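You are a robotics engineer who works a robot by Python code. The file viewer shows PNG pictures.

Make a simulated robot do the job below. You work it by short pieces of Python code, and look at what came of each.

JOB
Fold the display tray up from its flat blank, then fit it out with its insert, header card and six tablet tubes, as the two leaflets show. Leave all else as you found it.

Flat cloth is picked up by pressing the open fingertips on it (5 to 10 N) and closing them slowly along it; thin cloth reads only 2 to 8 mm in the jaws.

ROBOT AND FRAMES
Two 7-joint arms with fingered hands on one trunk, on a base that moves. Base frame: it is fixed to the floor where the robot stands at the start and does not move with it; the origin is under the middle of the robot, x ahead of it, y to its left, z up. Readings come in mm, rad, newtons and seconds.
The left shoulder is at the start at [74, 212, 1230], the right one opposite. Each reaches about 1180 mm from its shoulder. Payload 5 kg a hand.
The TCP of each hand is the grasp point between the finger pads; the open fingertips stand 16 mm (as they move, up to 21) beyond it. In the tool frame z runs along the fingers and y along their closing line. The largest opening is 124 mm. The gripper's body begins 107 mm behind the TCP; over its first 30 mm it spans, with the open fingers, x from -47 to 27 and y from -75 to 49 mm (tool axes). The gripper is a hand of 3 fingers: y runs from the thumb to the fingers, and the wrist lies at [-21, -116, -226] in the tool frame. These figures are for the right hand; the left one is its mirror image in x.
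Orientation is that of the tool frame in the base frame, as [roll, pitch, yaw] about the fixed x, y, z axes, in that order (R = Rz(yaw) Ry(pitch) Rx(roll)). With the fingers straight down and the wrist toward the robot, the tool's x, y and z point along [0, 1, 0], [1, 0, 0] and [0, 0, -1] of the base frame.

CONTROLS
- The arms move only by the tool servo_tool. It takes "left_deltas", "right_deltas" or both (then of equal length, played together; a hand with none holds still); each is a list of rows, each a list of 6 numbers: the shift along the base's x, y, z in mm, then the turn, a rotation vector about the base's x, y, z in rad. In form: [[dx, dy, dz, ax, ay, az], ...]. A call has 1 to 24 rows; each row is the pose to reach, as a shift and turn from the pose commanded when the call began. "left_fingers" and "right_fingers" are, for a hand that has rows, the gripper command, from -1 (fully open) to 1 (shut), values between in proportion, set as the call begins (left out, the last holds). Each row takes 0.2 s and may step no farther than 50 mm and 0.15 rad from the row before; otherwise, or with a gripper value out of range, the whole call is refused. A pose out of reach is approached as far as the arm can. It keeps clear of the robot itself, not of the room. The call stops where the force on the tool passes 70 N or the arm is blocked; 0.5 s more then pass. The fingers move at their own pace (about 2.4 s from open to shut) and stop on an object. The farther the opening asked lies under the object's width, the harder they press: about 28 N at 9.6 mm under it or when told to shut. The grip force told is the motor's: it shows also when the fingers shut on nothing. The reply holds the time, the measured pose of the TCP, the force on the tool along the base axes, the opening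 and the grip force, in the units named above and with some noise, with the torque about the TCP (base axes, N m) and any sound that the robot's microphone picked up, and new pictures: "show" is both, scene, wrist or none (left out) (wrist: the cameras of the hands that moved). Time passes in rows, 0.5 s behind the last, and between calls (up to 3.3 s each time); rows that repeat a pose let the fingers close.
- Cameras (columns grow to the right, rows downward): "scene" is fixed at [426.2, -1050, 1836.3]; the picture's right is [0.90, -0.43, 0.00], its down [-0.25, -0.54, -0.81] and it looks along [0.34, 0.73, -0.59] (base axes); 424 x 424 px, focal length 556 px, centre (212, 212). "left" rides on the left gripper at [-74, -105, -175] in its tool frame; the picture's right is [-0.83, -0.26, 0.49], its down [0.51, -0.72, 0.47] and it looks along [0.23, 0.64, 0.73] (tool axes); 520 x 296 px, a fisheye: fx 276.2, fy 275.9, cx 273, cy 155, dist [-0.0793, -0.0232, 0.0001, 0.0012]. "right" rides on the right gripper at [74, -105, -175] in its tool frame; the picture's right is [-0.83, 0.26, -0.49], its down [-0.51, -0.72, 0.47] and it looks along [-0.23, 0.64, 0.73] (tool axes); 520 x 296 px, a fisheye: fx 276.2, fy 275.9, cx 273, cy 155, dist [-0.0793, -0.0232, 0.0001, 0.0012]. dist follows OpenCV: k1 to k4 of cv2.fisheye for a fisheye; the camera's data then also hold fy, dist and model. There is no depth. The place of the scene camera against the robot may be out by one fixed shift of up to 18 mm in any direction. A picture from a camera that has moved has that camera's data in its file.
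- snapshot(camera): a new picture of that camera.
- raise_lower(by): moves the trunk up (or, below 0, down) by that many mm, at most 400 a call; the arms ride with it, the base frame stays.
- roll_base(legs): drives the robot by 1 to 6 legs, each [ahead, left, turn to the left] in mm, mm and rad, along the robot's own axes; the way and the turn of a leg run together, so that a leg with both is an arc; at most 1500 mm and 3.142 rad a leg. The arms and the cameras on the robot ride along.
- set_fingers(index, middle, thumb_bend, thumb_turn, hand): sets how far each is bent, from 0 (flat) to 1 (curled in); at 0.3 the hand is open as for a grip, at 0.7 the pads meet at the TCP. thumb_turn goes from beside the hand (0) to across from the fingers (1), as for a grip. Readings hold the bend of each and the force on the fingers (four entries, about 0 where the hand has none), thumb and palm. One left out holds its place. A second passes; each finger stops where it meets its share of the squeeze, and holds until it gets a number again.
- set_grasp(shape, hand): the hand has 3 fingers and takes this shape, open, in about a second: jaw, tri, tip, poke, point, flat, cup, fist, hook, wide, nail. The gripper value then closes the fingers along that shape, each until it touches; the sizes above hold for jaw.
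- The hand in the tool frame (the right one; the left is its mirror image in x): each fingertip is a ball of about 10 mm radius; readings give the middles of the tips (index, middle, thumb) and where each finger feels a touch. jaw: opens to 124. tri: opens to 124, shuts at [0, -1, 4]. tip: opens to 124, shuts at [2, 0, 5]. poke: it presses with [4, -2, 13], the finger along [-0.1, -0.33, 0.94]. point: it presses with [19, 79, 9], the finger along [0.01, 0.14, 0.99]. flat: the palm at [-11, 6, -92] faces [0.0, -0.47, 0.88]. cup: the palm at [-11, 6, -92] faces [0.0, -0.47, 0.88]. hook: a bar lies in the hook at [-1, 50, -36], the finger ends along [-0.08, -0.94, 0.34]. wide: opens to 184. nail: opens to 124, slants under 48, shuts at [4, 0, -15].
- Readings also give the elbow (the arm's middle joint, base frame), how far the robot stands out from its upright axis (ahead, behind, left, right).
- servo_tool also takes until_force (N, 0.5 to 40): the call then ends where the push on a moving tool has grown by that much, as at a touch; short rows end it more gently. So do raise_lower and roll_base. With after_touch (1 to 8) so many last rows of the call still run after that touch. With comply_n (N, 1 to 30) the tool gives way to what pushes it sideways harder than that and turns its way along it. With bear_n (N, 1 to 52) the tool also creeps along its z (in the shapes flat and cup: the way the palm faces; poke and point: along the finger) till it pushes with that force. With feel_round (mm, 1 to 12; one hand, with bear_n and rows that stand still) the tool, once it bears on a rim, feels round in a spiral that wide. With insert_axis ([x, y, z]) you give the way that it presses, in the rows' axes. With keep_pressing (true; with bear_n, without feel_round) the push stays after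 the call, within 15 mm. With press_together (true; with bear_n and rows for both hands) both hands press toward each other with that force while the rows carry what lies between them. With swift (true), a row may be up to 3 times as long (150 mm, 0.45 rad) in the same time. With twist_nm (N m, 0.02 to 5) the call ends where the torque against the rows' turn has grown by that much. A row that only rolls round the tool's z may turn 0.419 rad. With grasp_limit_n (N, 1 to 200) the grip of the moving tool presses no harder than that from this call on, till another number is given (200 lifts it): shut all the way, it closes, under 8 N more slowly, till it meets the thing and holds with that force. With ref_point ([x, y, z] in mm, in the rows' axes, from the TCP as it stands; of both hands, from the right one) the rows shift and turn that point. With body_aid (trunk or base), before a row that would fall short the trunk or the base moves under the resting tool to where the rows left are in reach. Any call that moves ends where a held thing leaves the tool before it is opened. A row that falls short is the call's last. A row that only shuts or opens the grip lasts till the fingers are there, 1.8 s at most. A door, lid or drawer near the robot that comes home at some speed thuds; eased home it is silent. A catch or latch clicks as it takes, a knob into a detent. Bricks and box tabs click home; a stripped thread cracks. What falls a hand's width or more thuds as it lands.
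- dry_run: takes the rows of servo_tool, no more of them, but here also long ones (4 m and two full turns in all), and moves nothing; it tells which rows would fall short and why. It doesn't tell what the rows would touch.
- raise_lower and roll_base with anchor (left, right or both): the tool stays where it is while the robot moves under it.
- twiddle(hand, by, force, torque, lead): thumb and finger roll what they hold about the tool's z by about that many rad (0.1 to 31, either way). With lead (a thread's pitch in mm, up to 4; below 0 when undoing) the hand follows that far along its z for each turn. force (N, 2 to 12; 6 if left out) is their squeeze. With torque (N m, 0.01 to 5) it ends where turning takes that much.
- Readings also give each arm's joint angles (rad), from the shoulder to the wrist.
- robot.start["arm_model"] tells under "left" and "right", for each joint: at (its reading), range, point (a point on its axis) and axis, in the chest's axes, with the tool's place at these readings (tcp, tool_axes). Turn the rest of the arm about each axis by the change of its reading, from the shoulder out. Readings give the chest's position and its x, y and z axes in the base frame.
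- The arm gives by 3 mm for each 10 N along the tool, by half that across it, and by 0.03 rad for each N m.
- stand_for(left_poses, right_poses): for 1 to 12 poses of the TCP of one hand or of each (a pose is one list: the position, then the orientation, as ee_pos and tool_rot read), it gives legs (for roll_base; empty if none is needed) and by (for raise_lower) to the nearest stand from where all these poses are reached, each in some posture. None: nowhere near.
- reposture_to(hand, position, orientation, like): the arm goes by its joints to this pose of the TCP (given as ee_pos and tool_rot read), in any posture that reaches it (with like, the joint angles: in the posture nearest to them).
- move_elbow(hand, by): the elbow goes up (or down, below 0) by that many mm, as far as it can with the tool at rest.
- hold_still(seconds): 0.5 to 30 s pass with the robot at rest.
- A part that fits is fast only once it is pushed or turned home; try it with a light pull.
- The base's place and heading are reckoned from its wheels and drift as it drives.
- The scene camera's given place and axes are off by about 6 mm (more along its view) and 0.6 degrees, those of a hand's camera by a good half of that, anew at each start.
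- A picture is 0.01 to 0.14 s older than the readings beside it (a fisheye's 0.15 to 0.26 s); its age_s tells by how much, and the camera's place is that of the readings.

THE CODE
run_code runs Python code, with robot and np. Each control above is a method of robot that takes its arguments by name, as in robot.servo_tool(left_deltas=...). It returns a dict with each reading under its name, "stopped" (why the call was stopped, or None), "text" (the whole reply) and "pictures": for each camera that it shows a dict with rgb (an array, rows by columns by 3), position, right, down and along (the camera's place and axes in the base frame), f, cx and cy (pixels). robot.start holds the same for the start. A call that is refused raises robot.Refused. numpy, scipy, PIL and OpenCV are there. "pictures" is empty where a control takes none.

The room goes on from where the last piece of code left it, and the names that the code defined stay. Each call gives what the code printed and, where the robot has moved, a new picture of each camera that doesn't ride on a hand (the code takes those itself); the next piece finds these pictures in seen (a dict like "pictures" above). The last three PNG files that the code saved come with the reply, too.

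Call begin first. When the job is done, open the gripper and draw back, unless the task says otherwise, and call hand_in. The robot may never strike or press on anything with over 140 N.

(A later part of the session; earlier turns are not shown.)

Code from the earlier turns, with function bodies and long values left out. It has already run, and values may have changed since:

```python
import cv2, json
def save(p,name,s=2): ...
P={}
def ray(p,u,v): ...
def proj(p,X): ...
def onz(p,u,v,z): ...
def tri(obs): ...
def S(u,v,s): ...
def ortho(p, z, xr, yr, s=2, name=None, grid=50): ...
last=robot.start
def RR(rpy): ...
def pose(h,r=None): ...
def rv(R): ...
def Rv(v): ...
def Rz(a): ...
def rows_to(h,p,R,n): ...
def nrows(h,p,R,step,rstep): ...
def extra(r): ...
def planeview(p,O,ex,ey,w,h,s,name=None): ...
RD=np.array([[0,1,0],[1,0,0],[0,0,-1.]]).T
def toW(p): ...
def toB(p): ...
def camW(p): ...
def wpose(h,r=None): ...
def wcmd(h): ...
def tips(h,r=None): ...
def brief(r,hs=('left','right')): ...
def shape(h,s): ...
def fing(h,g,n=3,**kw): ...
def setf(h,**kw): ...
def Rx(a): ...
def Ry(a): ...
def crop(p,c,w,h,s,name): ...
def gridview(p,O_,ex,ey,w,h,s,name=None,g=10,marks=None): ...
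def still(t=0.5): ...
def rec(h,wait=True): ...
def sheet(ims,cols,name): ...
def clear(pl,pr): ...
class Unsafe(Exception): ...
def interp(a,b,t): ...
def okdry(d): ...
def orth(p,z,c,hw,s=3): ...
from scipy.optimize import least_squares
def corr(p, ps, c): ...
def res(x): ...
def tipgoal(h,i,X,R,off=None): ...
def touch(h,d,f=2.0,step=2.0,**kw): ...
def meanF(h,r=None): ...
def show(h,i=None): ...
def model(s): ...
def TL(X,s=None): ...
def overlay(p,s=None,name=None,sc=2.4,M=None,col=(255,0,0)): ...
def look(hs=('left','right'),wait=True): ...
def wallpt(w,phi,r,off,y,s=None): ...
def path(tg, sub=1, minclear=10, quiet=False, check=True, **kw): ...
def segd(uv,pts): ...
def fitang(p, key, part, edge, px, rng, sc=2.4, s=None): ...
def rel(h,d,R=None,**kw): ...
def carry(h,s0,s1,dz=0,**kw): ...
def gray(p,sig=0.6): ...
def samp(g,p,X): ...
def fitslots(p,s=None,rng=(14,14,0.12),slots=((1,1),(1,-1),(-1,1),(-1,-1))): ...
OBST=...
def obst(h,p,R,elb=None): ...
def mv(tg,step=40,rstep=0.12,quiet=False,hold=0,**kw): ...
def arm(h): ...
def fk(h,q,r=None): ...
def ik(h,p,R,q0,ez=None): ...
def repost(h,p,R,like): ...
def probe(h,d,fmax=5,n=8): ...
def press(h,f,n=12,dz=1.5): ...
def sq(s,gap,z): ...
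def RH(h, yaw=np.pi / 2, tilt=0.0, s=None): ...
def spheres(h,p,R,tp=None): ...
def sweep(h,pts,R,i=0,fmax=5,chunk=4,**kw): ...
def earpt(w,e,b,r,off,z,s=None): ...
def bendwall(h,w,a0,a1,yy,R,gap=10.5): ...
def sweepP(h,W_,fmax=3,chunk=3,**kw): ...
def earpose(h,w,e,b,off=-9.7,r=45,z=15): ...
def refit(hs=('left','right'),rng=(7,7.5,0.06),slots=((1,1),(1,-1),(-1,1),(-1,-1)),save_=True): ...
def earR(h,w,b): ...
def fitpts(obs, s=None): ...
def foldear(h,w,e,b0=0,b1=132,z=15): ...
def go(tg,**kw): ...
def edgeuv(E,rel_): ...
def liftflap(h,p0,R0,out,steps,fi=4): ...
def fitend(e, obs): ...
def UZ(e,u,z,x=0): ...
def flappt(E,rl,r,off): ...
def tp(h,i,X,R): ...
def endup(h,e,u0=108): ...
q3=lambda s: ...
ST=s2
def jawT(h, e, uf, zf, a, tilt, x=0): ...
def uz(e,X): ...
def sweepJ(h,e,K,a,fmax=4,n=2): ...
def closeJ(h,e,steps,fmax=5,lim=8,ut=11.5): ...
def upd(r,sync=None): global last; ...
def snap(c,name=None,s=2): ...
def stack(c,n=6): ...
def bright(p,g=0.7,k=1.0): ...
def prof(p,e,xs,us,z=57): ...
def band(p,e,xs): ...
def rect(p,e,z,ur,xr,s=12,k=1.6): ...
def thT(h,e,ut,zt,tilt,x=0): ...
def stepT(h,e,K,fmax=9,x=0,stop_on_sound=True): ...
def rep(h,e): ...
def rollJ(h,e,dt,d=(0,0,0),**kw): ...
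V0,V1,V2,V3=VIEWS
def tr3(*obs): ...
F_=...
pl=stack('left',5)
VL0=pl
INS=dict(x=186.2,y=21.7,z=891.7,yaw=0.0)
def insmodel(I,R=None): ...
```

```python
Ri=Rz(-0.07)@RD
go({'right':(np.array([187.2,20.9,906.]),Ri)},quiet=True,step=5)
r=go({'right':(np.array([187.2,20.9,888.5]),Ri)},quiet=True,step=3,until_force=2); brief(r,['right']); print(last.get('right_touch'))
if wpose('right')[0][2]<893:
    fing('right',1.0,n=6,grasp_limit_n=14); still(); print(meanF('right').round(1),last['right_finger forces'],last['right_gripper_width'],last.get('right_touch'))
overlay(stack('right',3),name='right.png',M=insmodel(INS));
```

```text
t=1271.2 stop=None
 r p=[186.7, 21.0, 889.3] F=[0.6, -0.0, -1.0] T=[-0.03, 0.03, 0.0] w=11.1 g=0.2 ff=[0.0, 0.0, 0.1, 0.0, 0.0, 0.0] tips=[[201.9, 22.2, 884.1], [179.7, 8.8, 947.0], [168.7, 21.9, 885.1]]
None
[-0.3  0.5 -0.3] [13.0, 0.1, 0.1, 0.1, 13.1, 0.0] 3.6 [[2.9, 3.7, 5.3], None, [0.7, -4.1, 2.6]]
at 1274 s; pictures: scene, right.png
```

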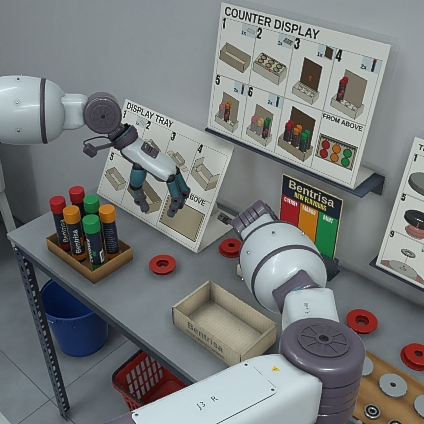

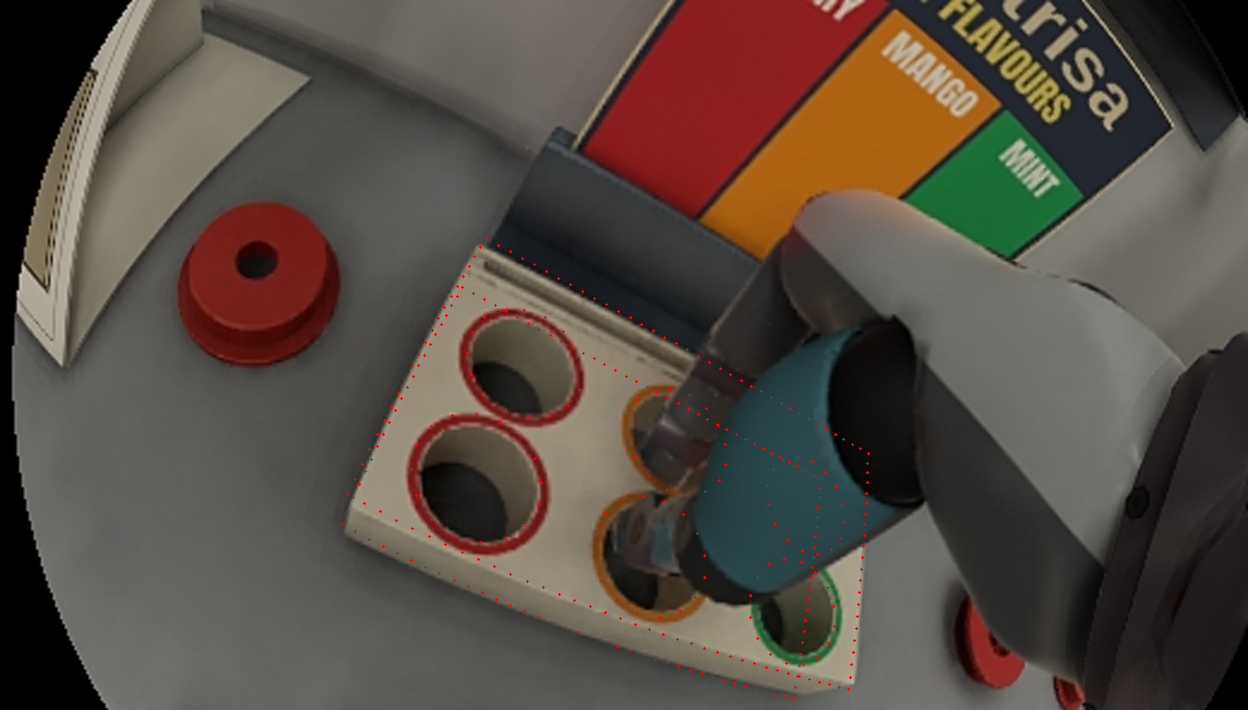

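```python
def ringpts(p,col):
    hsv=cv2.cvtColor(p['rgb'],cv2.COLOR_RGB2HSV).astype(int); H,Sa,V=hsv[...,0],hsv[...,1],hsv[...,2]
    m={'r':((H<6)|(H>170))&(Sa>120)&(V>50),'o':(H>=10)&(H<=20)&(Sa>140)&(V>70),'g':(H>=55)&(H<=80)&(Sa>100)&(V>45)}[col]
    v,u=np.nonzero(m); return np.c_[u,v].astype(float)
def rays(p,uv): return np.array([ray(p,u,v) for u,v in uv])
def fitins(ps,c0,R0,free=(0,1,2,3,4,5),gate=5):
    D=[]
    for p in ps:
        o=np.array(p['position'])
        for col,y in (('r',59.8),('o',0),('g',-59.8)):
            uv=ringpts(p,col); cc=proj(p,np.array([c0+R0@[x,y,0] for x in (-22.55,22.55)]))
            uv=uv[np.min(np.linalg.norm(uv[:,None]-cc[None],axis=2),1)<50]
            if len(uv): D.append((o,rays(p,uv),y))
    def res(q,D):
        c=c0+q[:3]; R=Rv(q[3:]/100)@R0; out=[]
        for o,d,y in D:
            ol=R.T@(o-c); dl=d@R; X=ol+dl*(-ol[2]/dl[:,2])[:,None]
            out.append(np.hypot(np.abs(X[:,0])-22.55,X[:,1]-y)-20.2)
        return out
    q=np.zeros(6); free=list(free)
    for g in (gate,3.5,3):
        E=[(o,d[np.abs(r)<g],y) for (o,d,y),r in zip(D,res(q,D))]
        def f(x):
            qq=q.copy(); qq[free]=x; return np.concatenate(res(qq,E))
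        s=least_squares(f,q[free],loss='soft_l1'); q[free]=s.x
    print('n',[len(e[1]) for e in E],'rms',s.fun.std().round(2))
    return c0+q[:3],Rv(q[3:]/100)@R0
c,R=fitins([P['right']],np.array([186.2,21.7,891.]),np.eye(3),free=(0,1,2,5)); print(c.round(1),rv(R).round(3))
p,Rh=wpose('right'); HELD=(Rh.T@(c-p),Rh.T@R)
rel('right',[0,0,8],quiet=True,step=2); still(1.0); print(meanF('right').round(2),last['right_finger forces'])
rel('right',[-15,0,32],quiet=True,step=5); still(1.0); print(meanF('right').round(2),last['right_finger forces'],last['right_gripper_width'])
pr=stack('right',3); p,Rh=wpose('right'); c,R=fitins([pr],p+Rh@HELD[0],Rh@HELD[1]); print(c.round(1),rv(R).round(3),(p+Rh@HELD[0]).round(1))
I=dict(x=c[0],y=c[1],z=c[2]); overlay(pr,name='right.png',M=insmodel(I,R)); overlay(stack('left',3),name='left.png',M=insmodel(I,R));
```

```text
n [1212, 655, 170] rms 0.97
[186.2  21.3 892.4] [0.    0.    0.034]
[ 0.24  0.18 -0.67] [13.0, 0.0, 0.1, 0.0, 13.2, 0.0]
[ 0.09  0.03 -0.34] [13.7, 0.1, 0.0, 0.0, 13.8, 0.0] 4.4
n [1221, 617, 145] rms 0.93
[171.1  20.  933.9] [0.005 0.054 0.034] [171.8  21.7 931.8]
at 1279 s; pictures: scene, right.png, left.png
```

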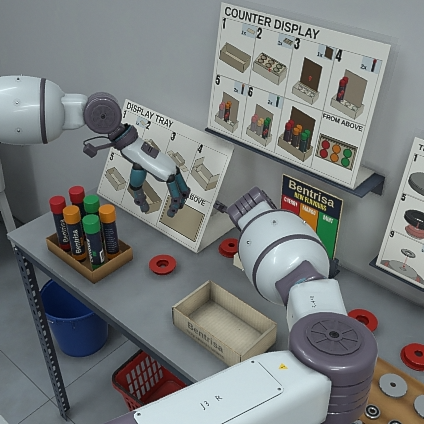

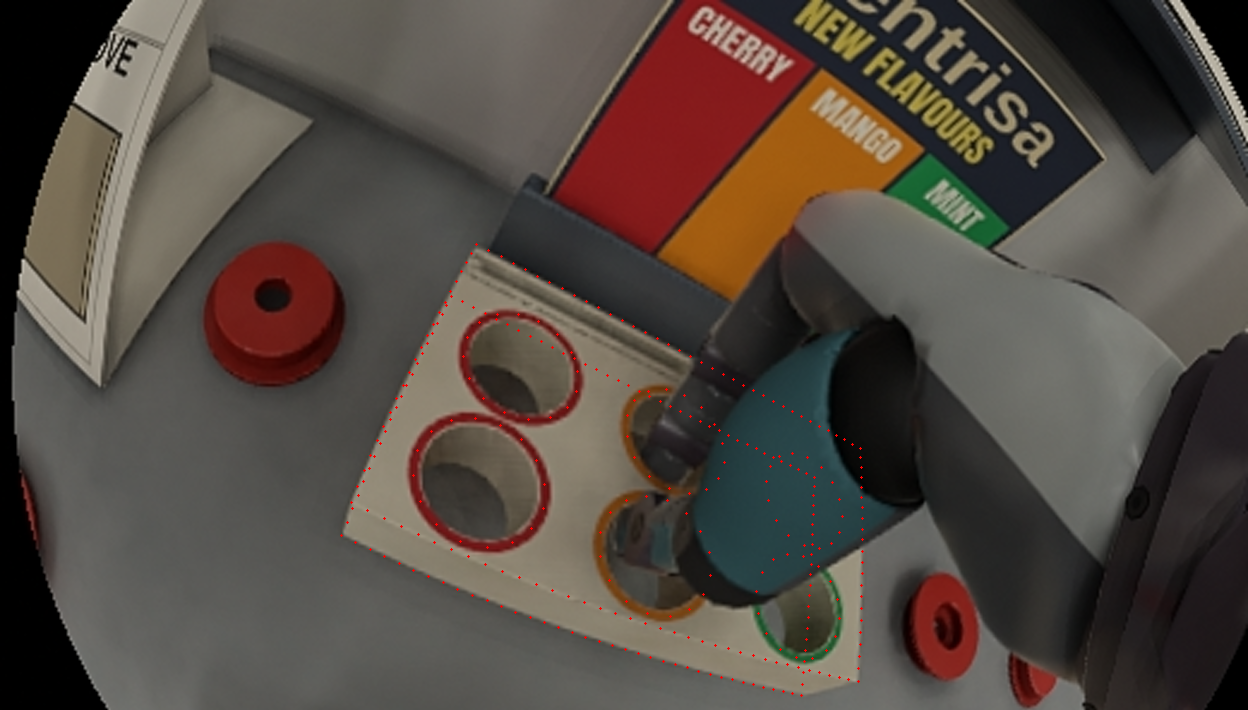

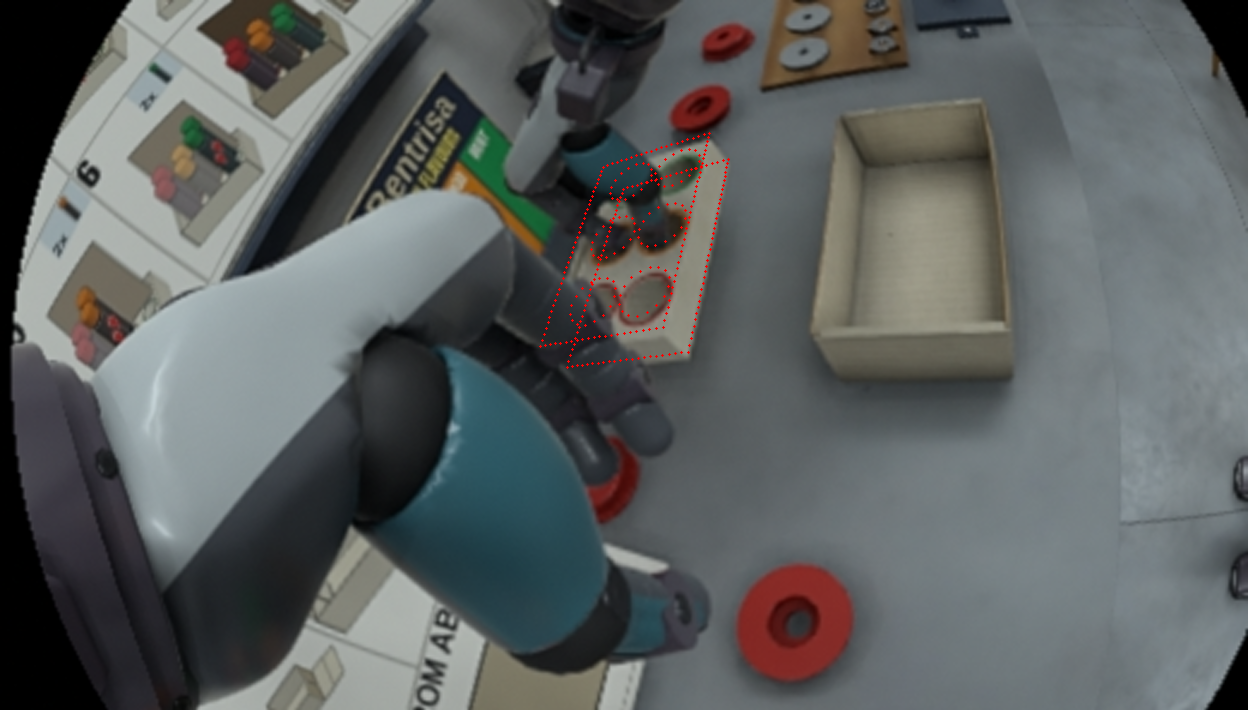

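```python
def insgoal(dx,dy,ztop,dyaw=0,dp=0,dr=0):
    Rb=Rz(ST['yaw']+dyaw)@Ry(dp)@Rx(dr); c=TL([-8.05+dx,dy,0]); c[2]=ztop
    Rh=Rb@HELD[1].T; return (c-Rh@HELD[0],Rh)
def insnow():
    p,Rh=wpose('right'); return p+Rh@HELD[0],Rh@HELD[1]
rel('right',[-10,0,40],quiet=True,step=7)
go({'right':insgoal(0,0,975,dp=-0.02)},quiet=True,step=10,rstep=0.02)
go({'right':insgoal(0,0,957,dp=-0.02)},quiet=True,step=4); still(1.0); arm('right')
def both():
    c,R=insnow(); M=insmodel(dict(x=c[0],y=c[1],z=c[2]),R); M={k:v for k,v in M.items() if k in('top','bot')}
    M['rim']=np.array([TL(q) for q in ([58,95,56],[58,-95,56],[-58,-95,56],[-58,95,56])])
    for h in ('left','right'): overlay(stack(h,4),name=h+'.png',M=M,sc=3)
both(); c,R=fitins([P['right']],*insnow()); print(c.round(1),rv(R).round(3),insnow()[0].round(1),rv(insnow()[1]).round(3))
```

```text
right [1.96, 0.571, -1.677, 2.009, 0.796, -1.485, 1.632] [-252. -426. 1225.] (202.4652467741509, 'fore260', 'jig')
n [1160, 606, 148] rms 0.9
[-40.6  11.2 958.5] [ 0.004  0.043 -0.016] [-39.9  10.  957.6] [-0.001 -0.016 -0.021]
at 1287 s; pictures: scene, left.png, right.png
```

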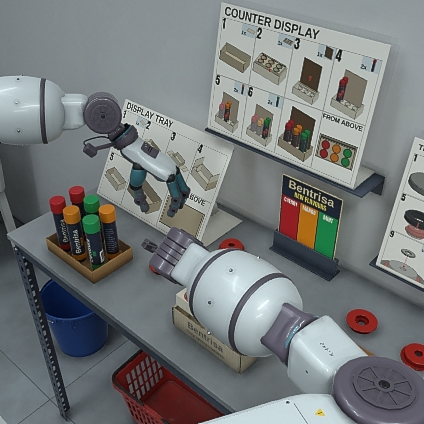

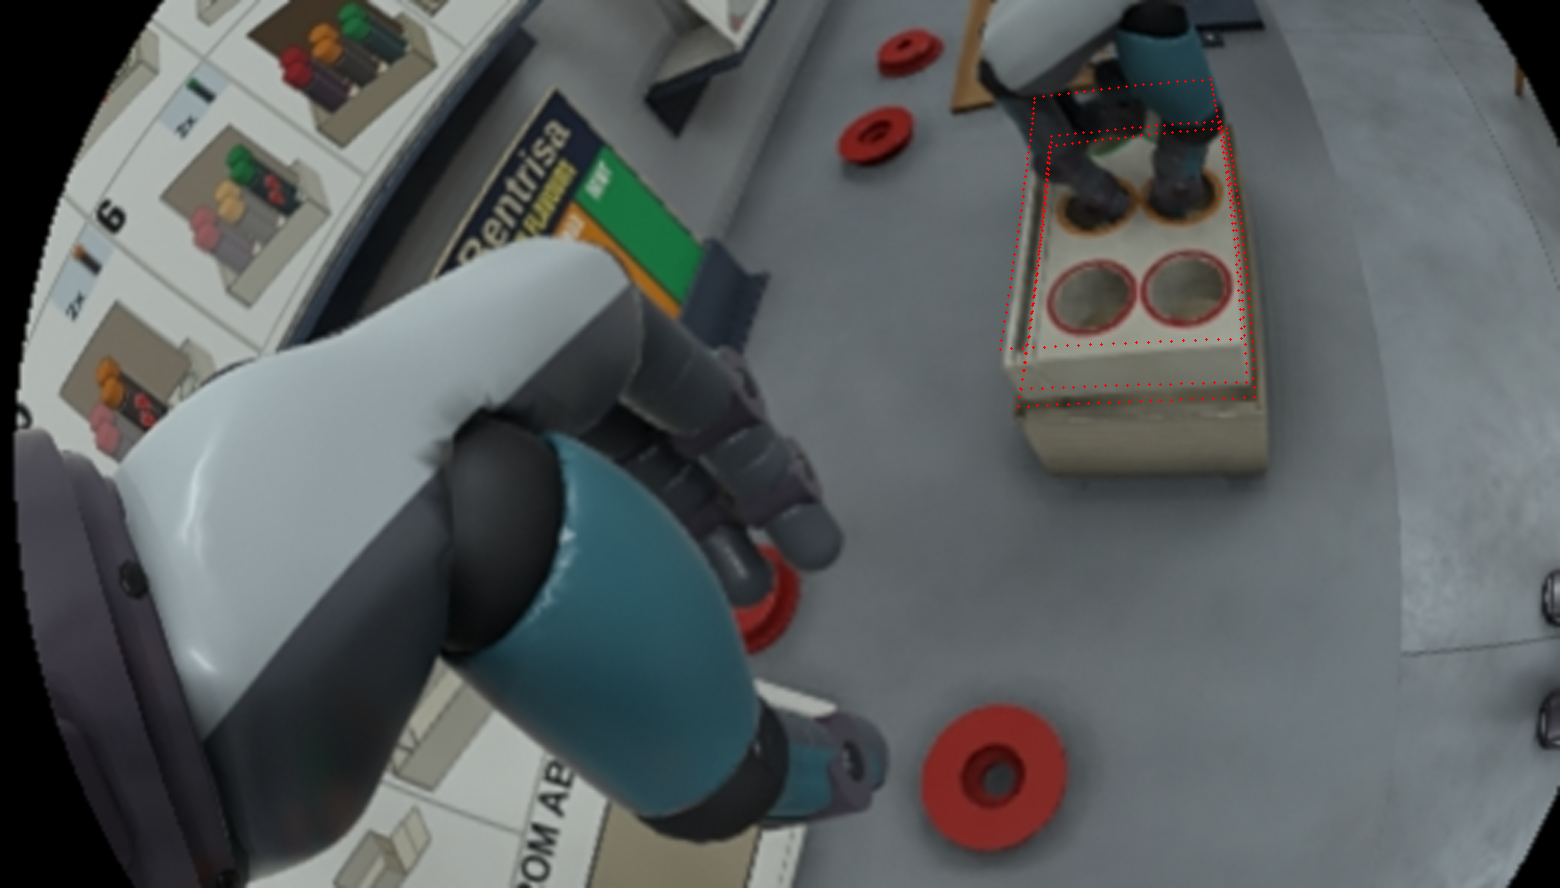

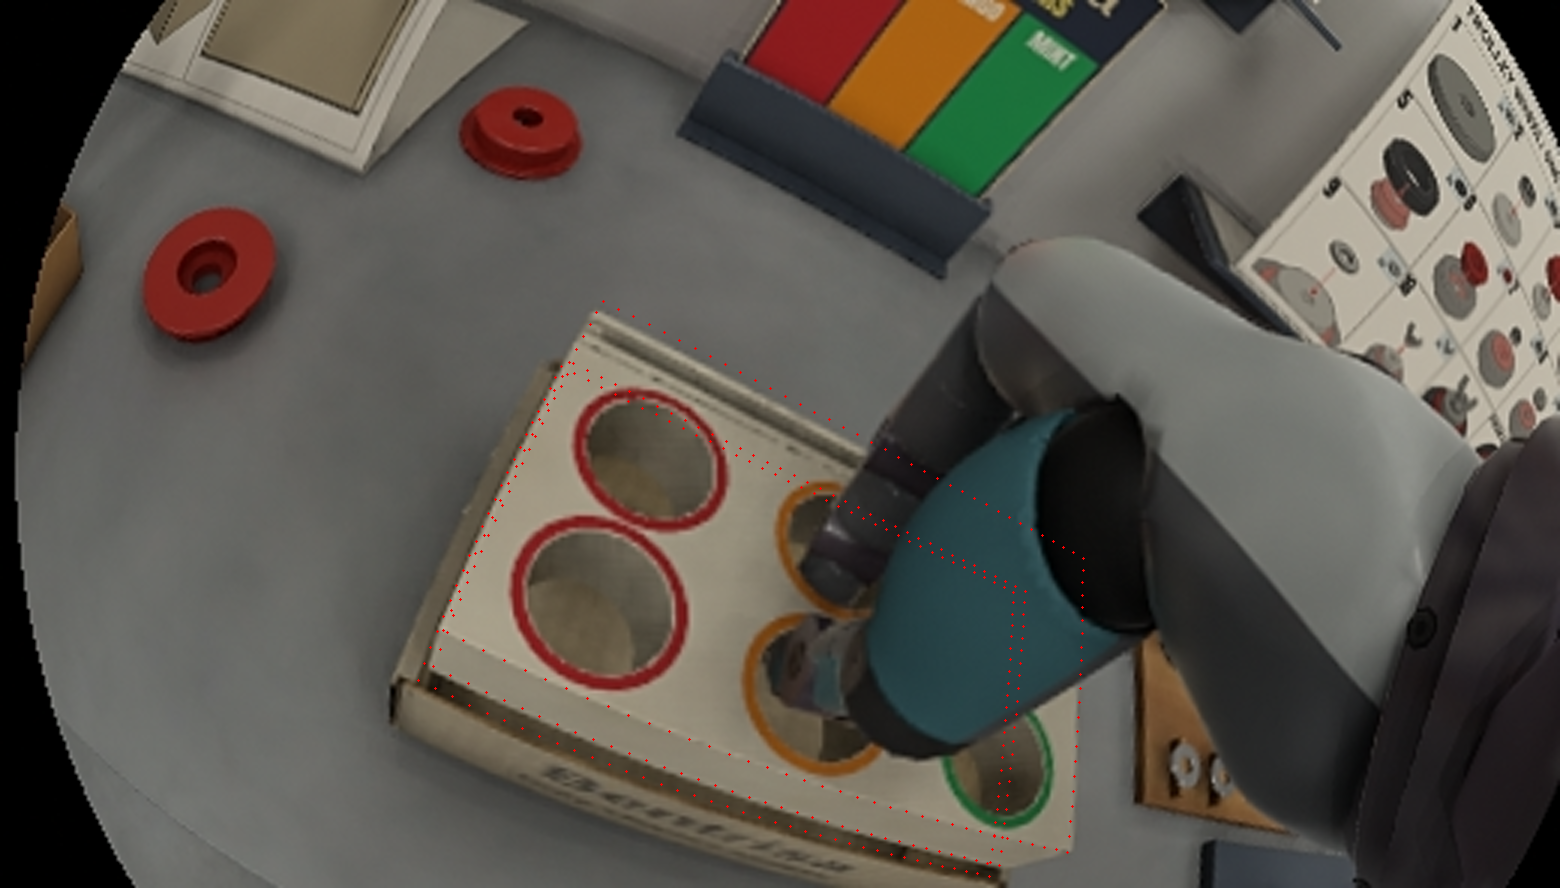

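```python
p,Rh=wpose('right'); HELD=(Rh.T@(c-p),Rh.T@R)
go({'right':insgoal(0.7,0.8,953)},quiet=True,step=3,rstep=0.02); still(1.0); print(meanF('right').round(2))
both(); c,R=fitins([P['right']],*insnow()); print(c.round(1),rv(R).round(3),insnow()[0].round(1),rv(insnow()[1]).round(3))
crop(bright(P['left'],0.9,1.1),(378,125),110,80,12,'c.png')
```

```text
[ 0.05 -0.03 -0.6 ]
n [1150, 608, 140] rms 0.9
[-37.5   8.7 954.2] [ 0.002 -0.001 -0.018] [-38.5  10.4 953.4] [-0.    -0.002 -0.018]
at 1289 s; pictures: scene, left.png, right.png, c.png
```

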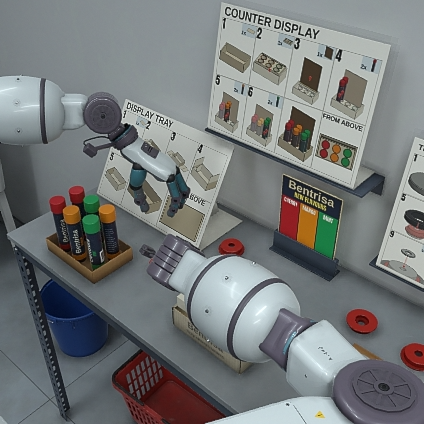

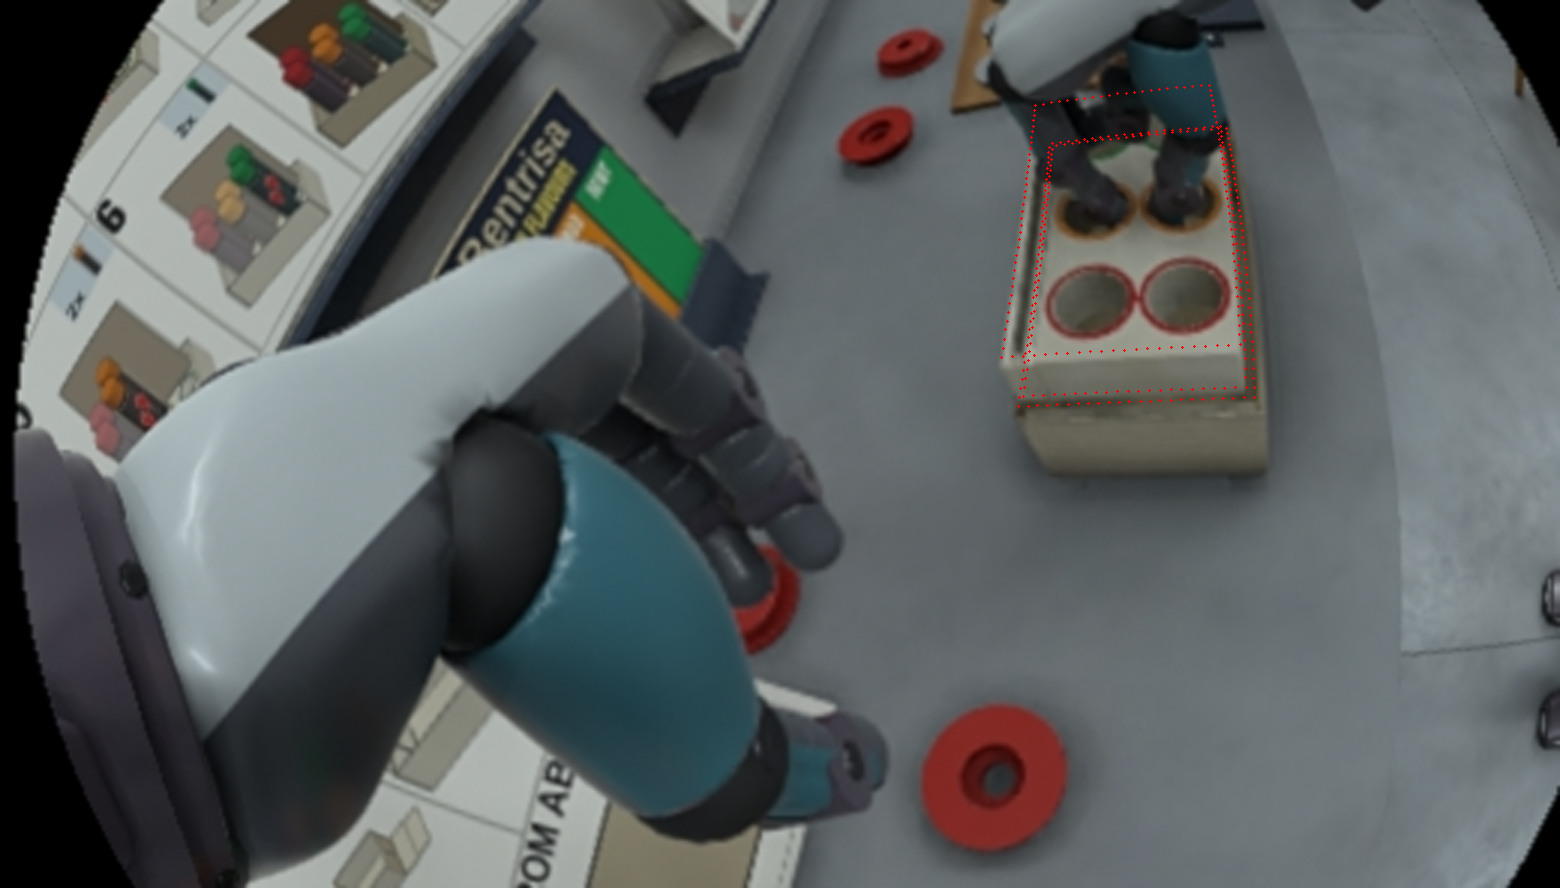

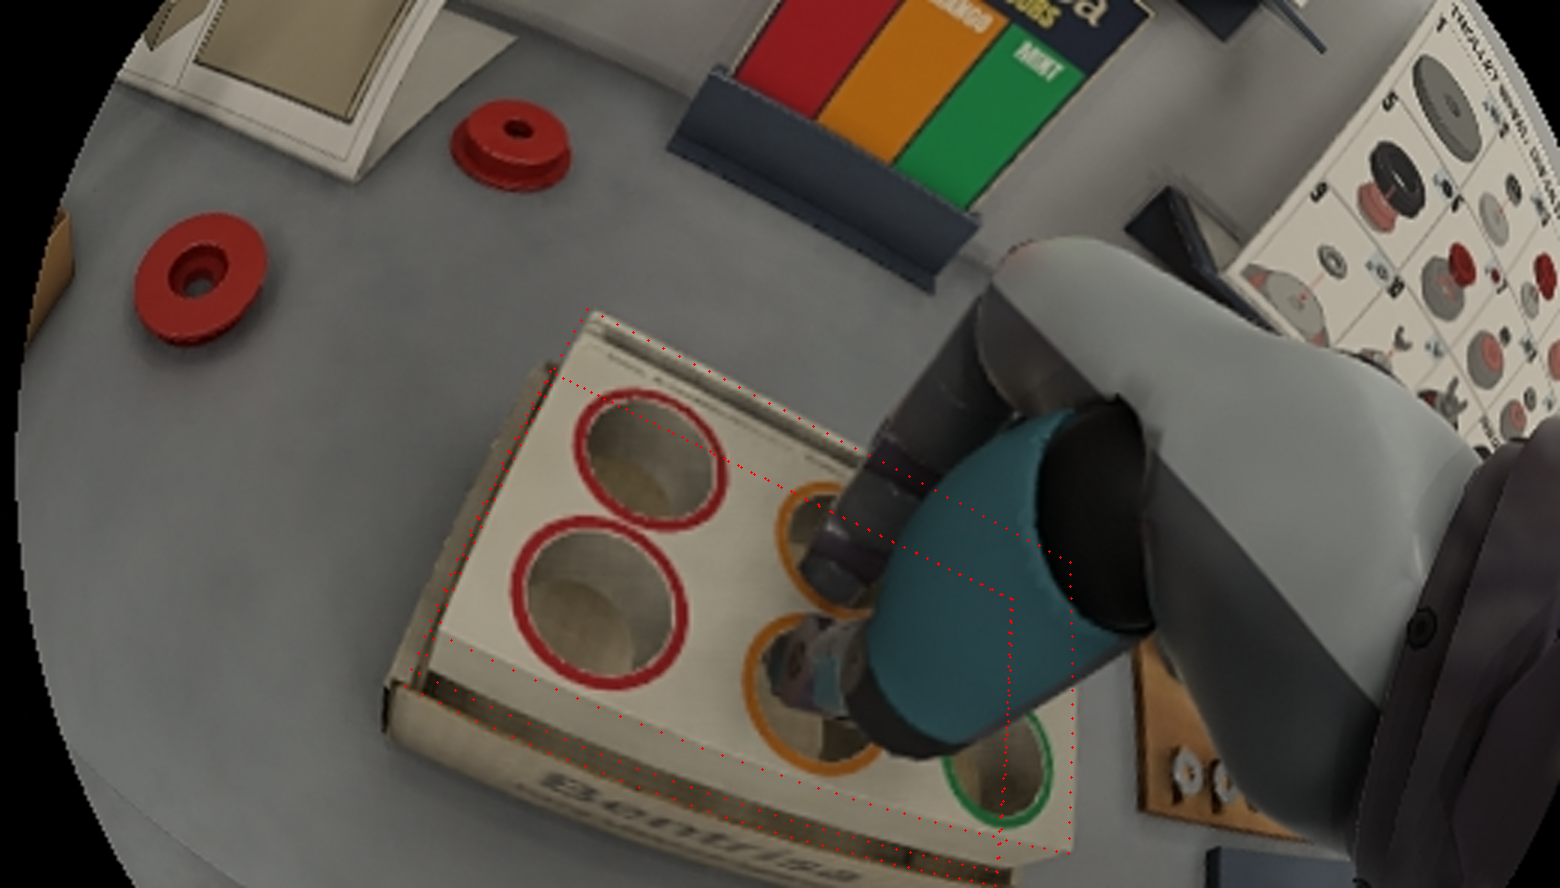

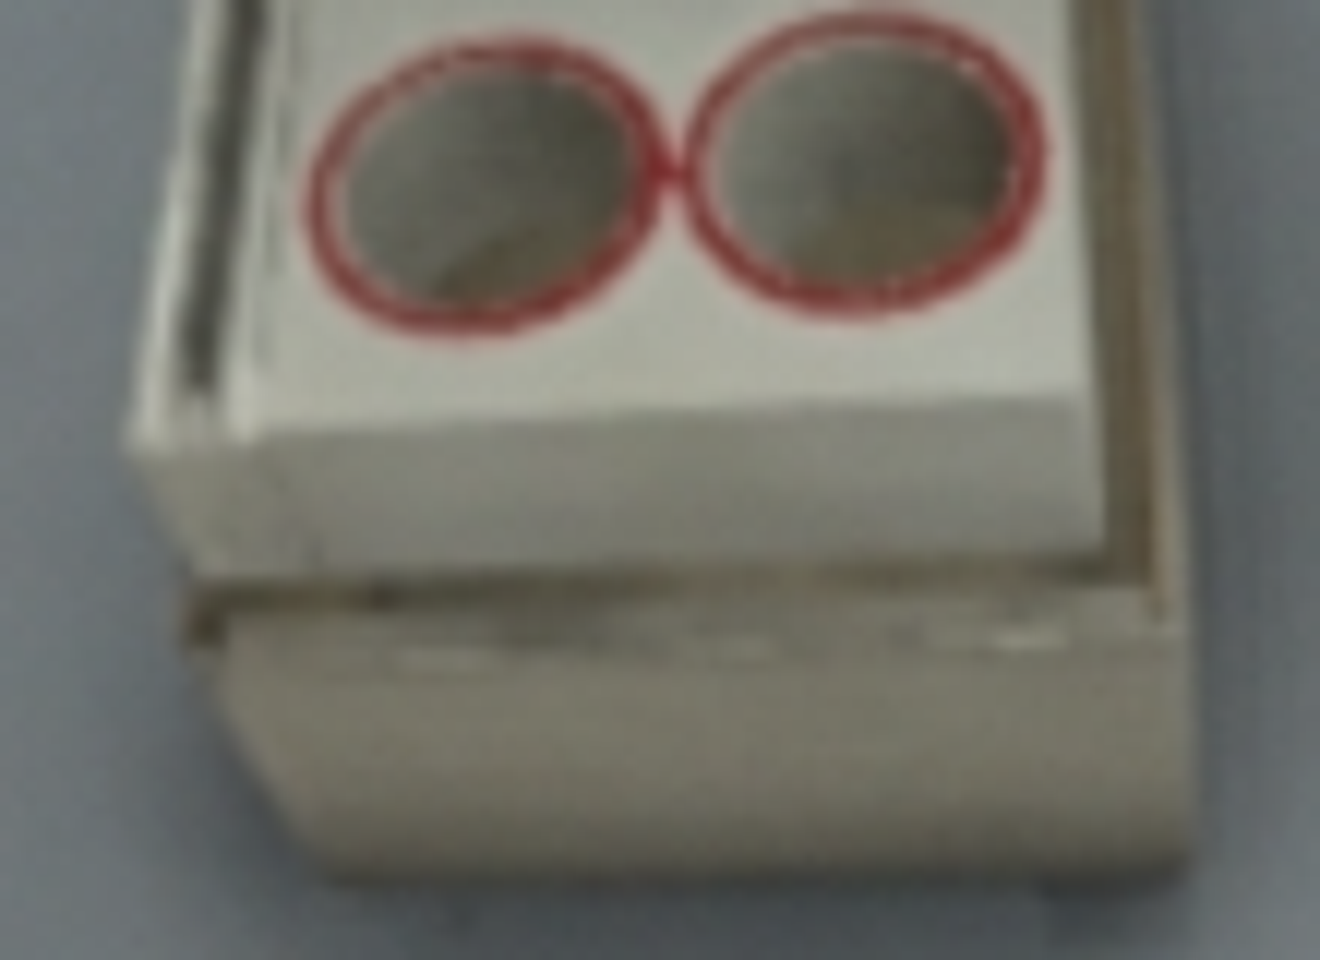

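```python
go({'right':insgoal(-1.0,0.5,953)},quiet=True,step=3,check=False)
r=go({'right':insgoal(-1.0,0.5,940)},quiet=True,step=2,until_force=1.5); still(); print(insnow()[0].round(1),meanF('right').round(1),r['stopped'])
pr=stack('right',2); c,R=fitins([pr],*insnow()); print(c.round(1),rv(R).round(3))
if not r['stopped'] and np.abs(rv(R)[:2]).max()<0.03 and abs(meanF('right')[2]+0.5)<1:
    r=go({'right':insgoal(-1.0,0.5,890)},quiet=True,step=3,until_force=2); still(); print(insnow()[0].round(1),meanF('right').round(1),r['stopped'])
both(); c,R=fitins([P['right']],*insnow()); print(c.round(1),rv(R).round(3))
```

```text
[-40.6  10.9 939.9] [ 0.1 -0.6 -0.5] None
n [1155, 620, 129] rms 0.9
[-41.6   9.4 940.7] [ 0.006 -0.02   0.005]
  [msg] 1296.2 stopped in row 17 (right hand): the force on the tool changed by as much as was asked; the commanded pose now lies on the row's line, as far along as the tool got
  >> stopped in row 17 (right hand): the force on the tool changed by as much as was asked; the commanded pose now lies on the row's line, as far along as the tool got
[-40.    9.6 895.2] [ 0.  -0.4  0.4] stopped in row 17 (right hand): the force on the tool changed by as much as was asked; the commanded pose now lies on the row's line, as far along as the tool got
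n [986, 447, 71] rms 0.91
[-40.9   8.8 894.7] [ 0.001  0.003 -0.01 ]
at 1297 s; pictures: scene, left.png, right.png
```

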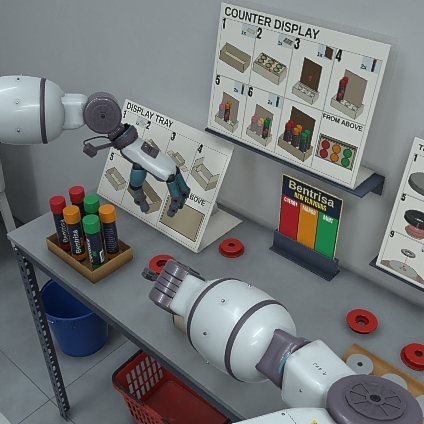

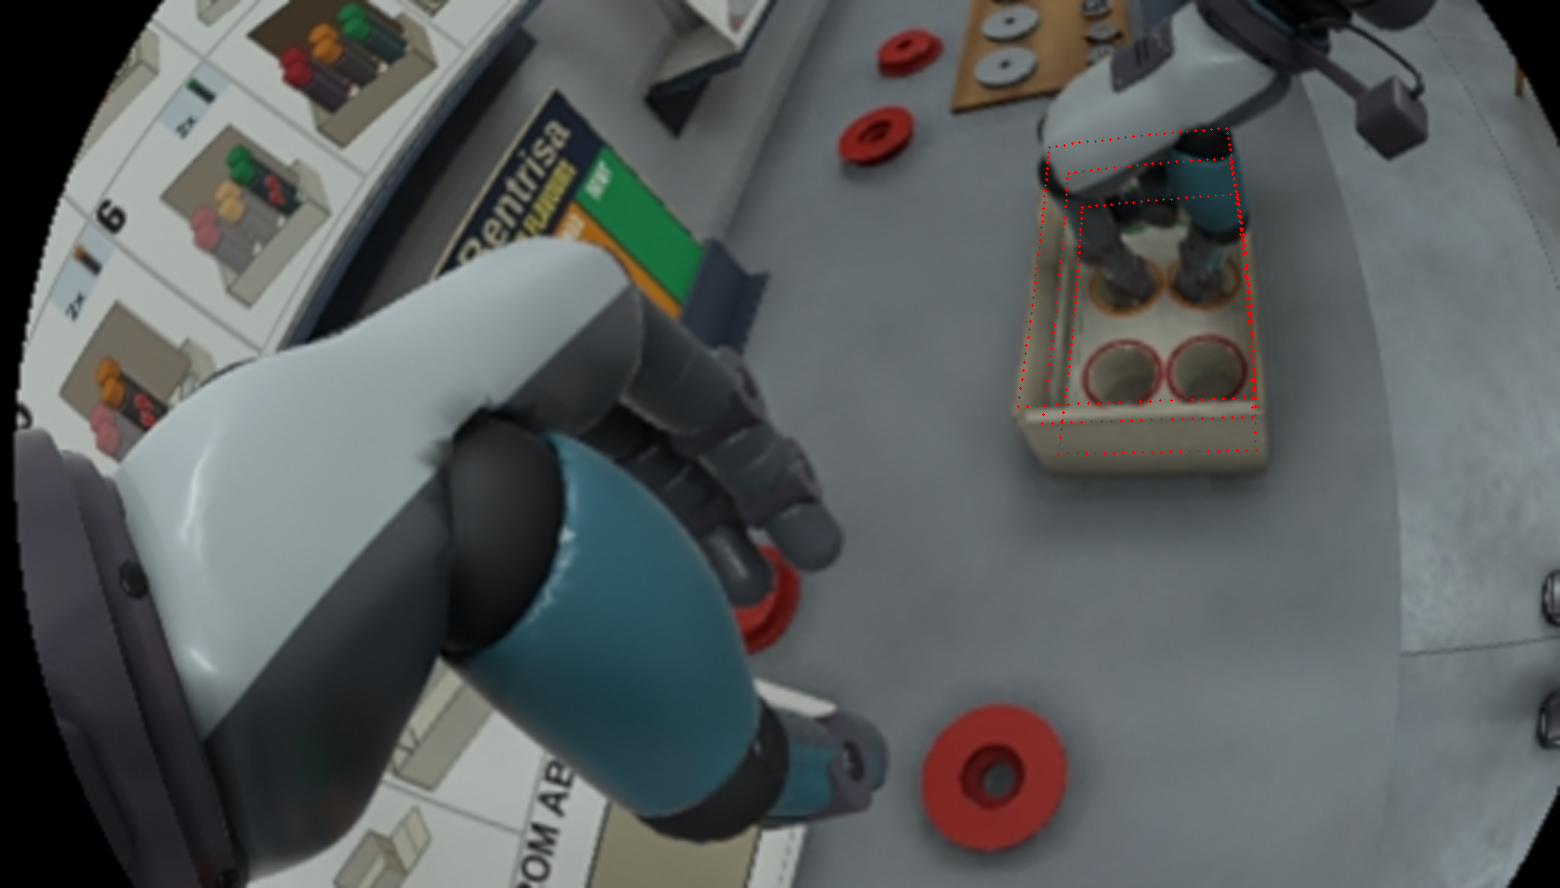

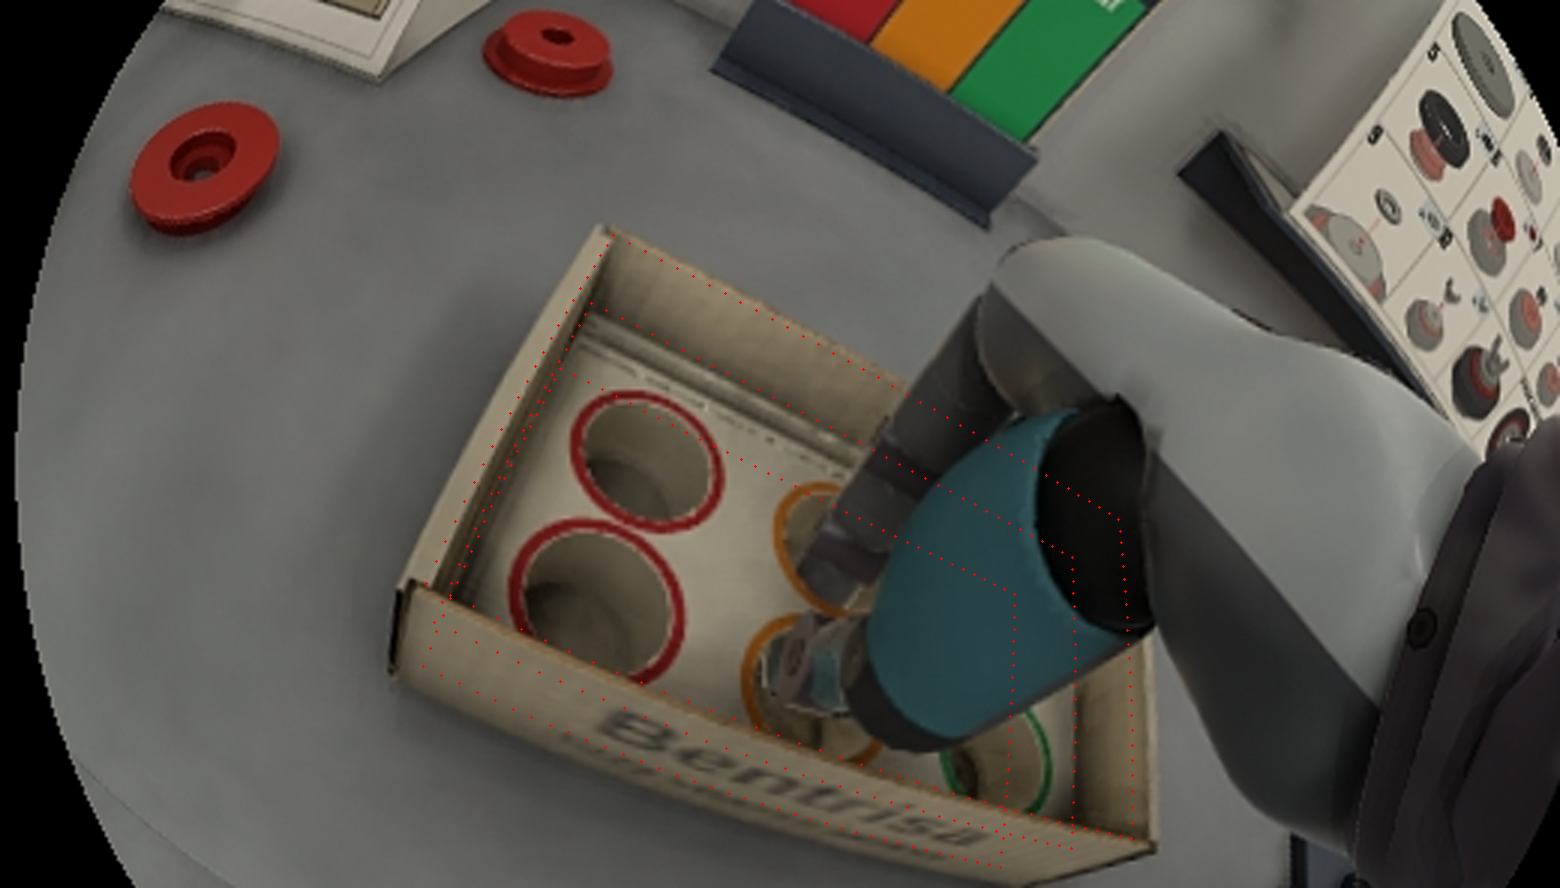

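```python
fing('right',0.78,n=4); still(); print(last['right_finger forces'],meanF('right').round(1))
rel('right',[0,0,25],quiet=True,step=4); rel('right',[0,0,50],quiet=True,step=12)
go({'right':(np.array([20,-110,1010.]),Ry(0.2)@RD)},quiet=True,step=12); still(1.0)
pr=stack('right',5); pl=stack('left',4)
cI,RI=fitins([pr],c,R,free=(0,1,2,5)); print(cI.round(1),rv(RI).round(3)); c2,R2=fitins([pl],c,R,free=(0,1,2,5)); print(c2.round(1),rv(R2).round(3))
overlay(pr,name='right.png',M=insmodel(dict(x=cI[0],y=cI[1],z=cI[2]),RI),sc=3); ortho(pr,cI[2],(-100,45),(-100,120),s=6,name='c.png',grid=20); print(pr['position'].round())
```

```text
[0.0, 0.1, 0.1, 0.0, 0.1, 0.0] [-0.3  0.1  0.1]
n [405, 509, 313] rms 0.81
[-39.    9.2 894.8] [ 0.001  0.003 -0.013]
n [23, 9] rms 0.56
[-39.5  14.4 896.9] [ 0.001  0.003 -0.015]
[ -53.  -35. 1206.]
at 1306 s; pictures: scene, right.png, c.png
```

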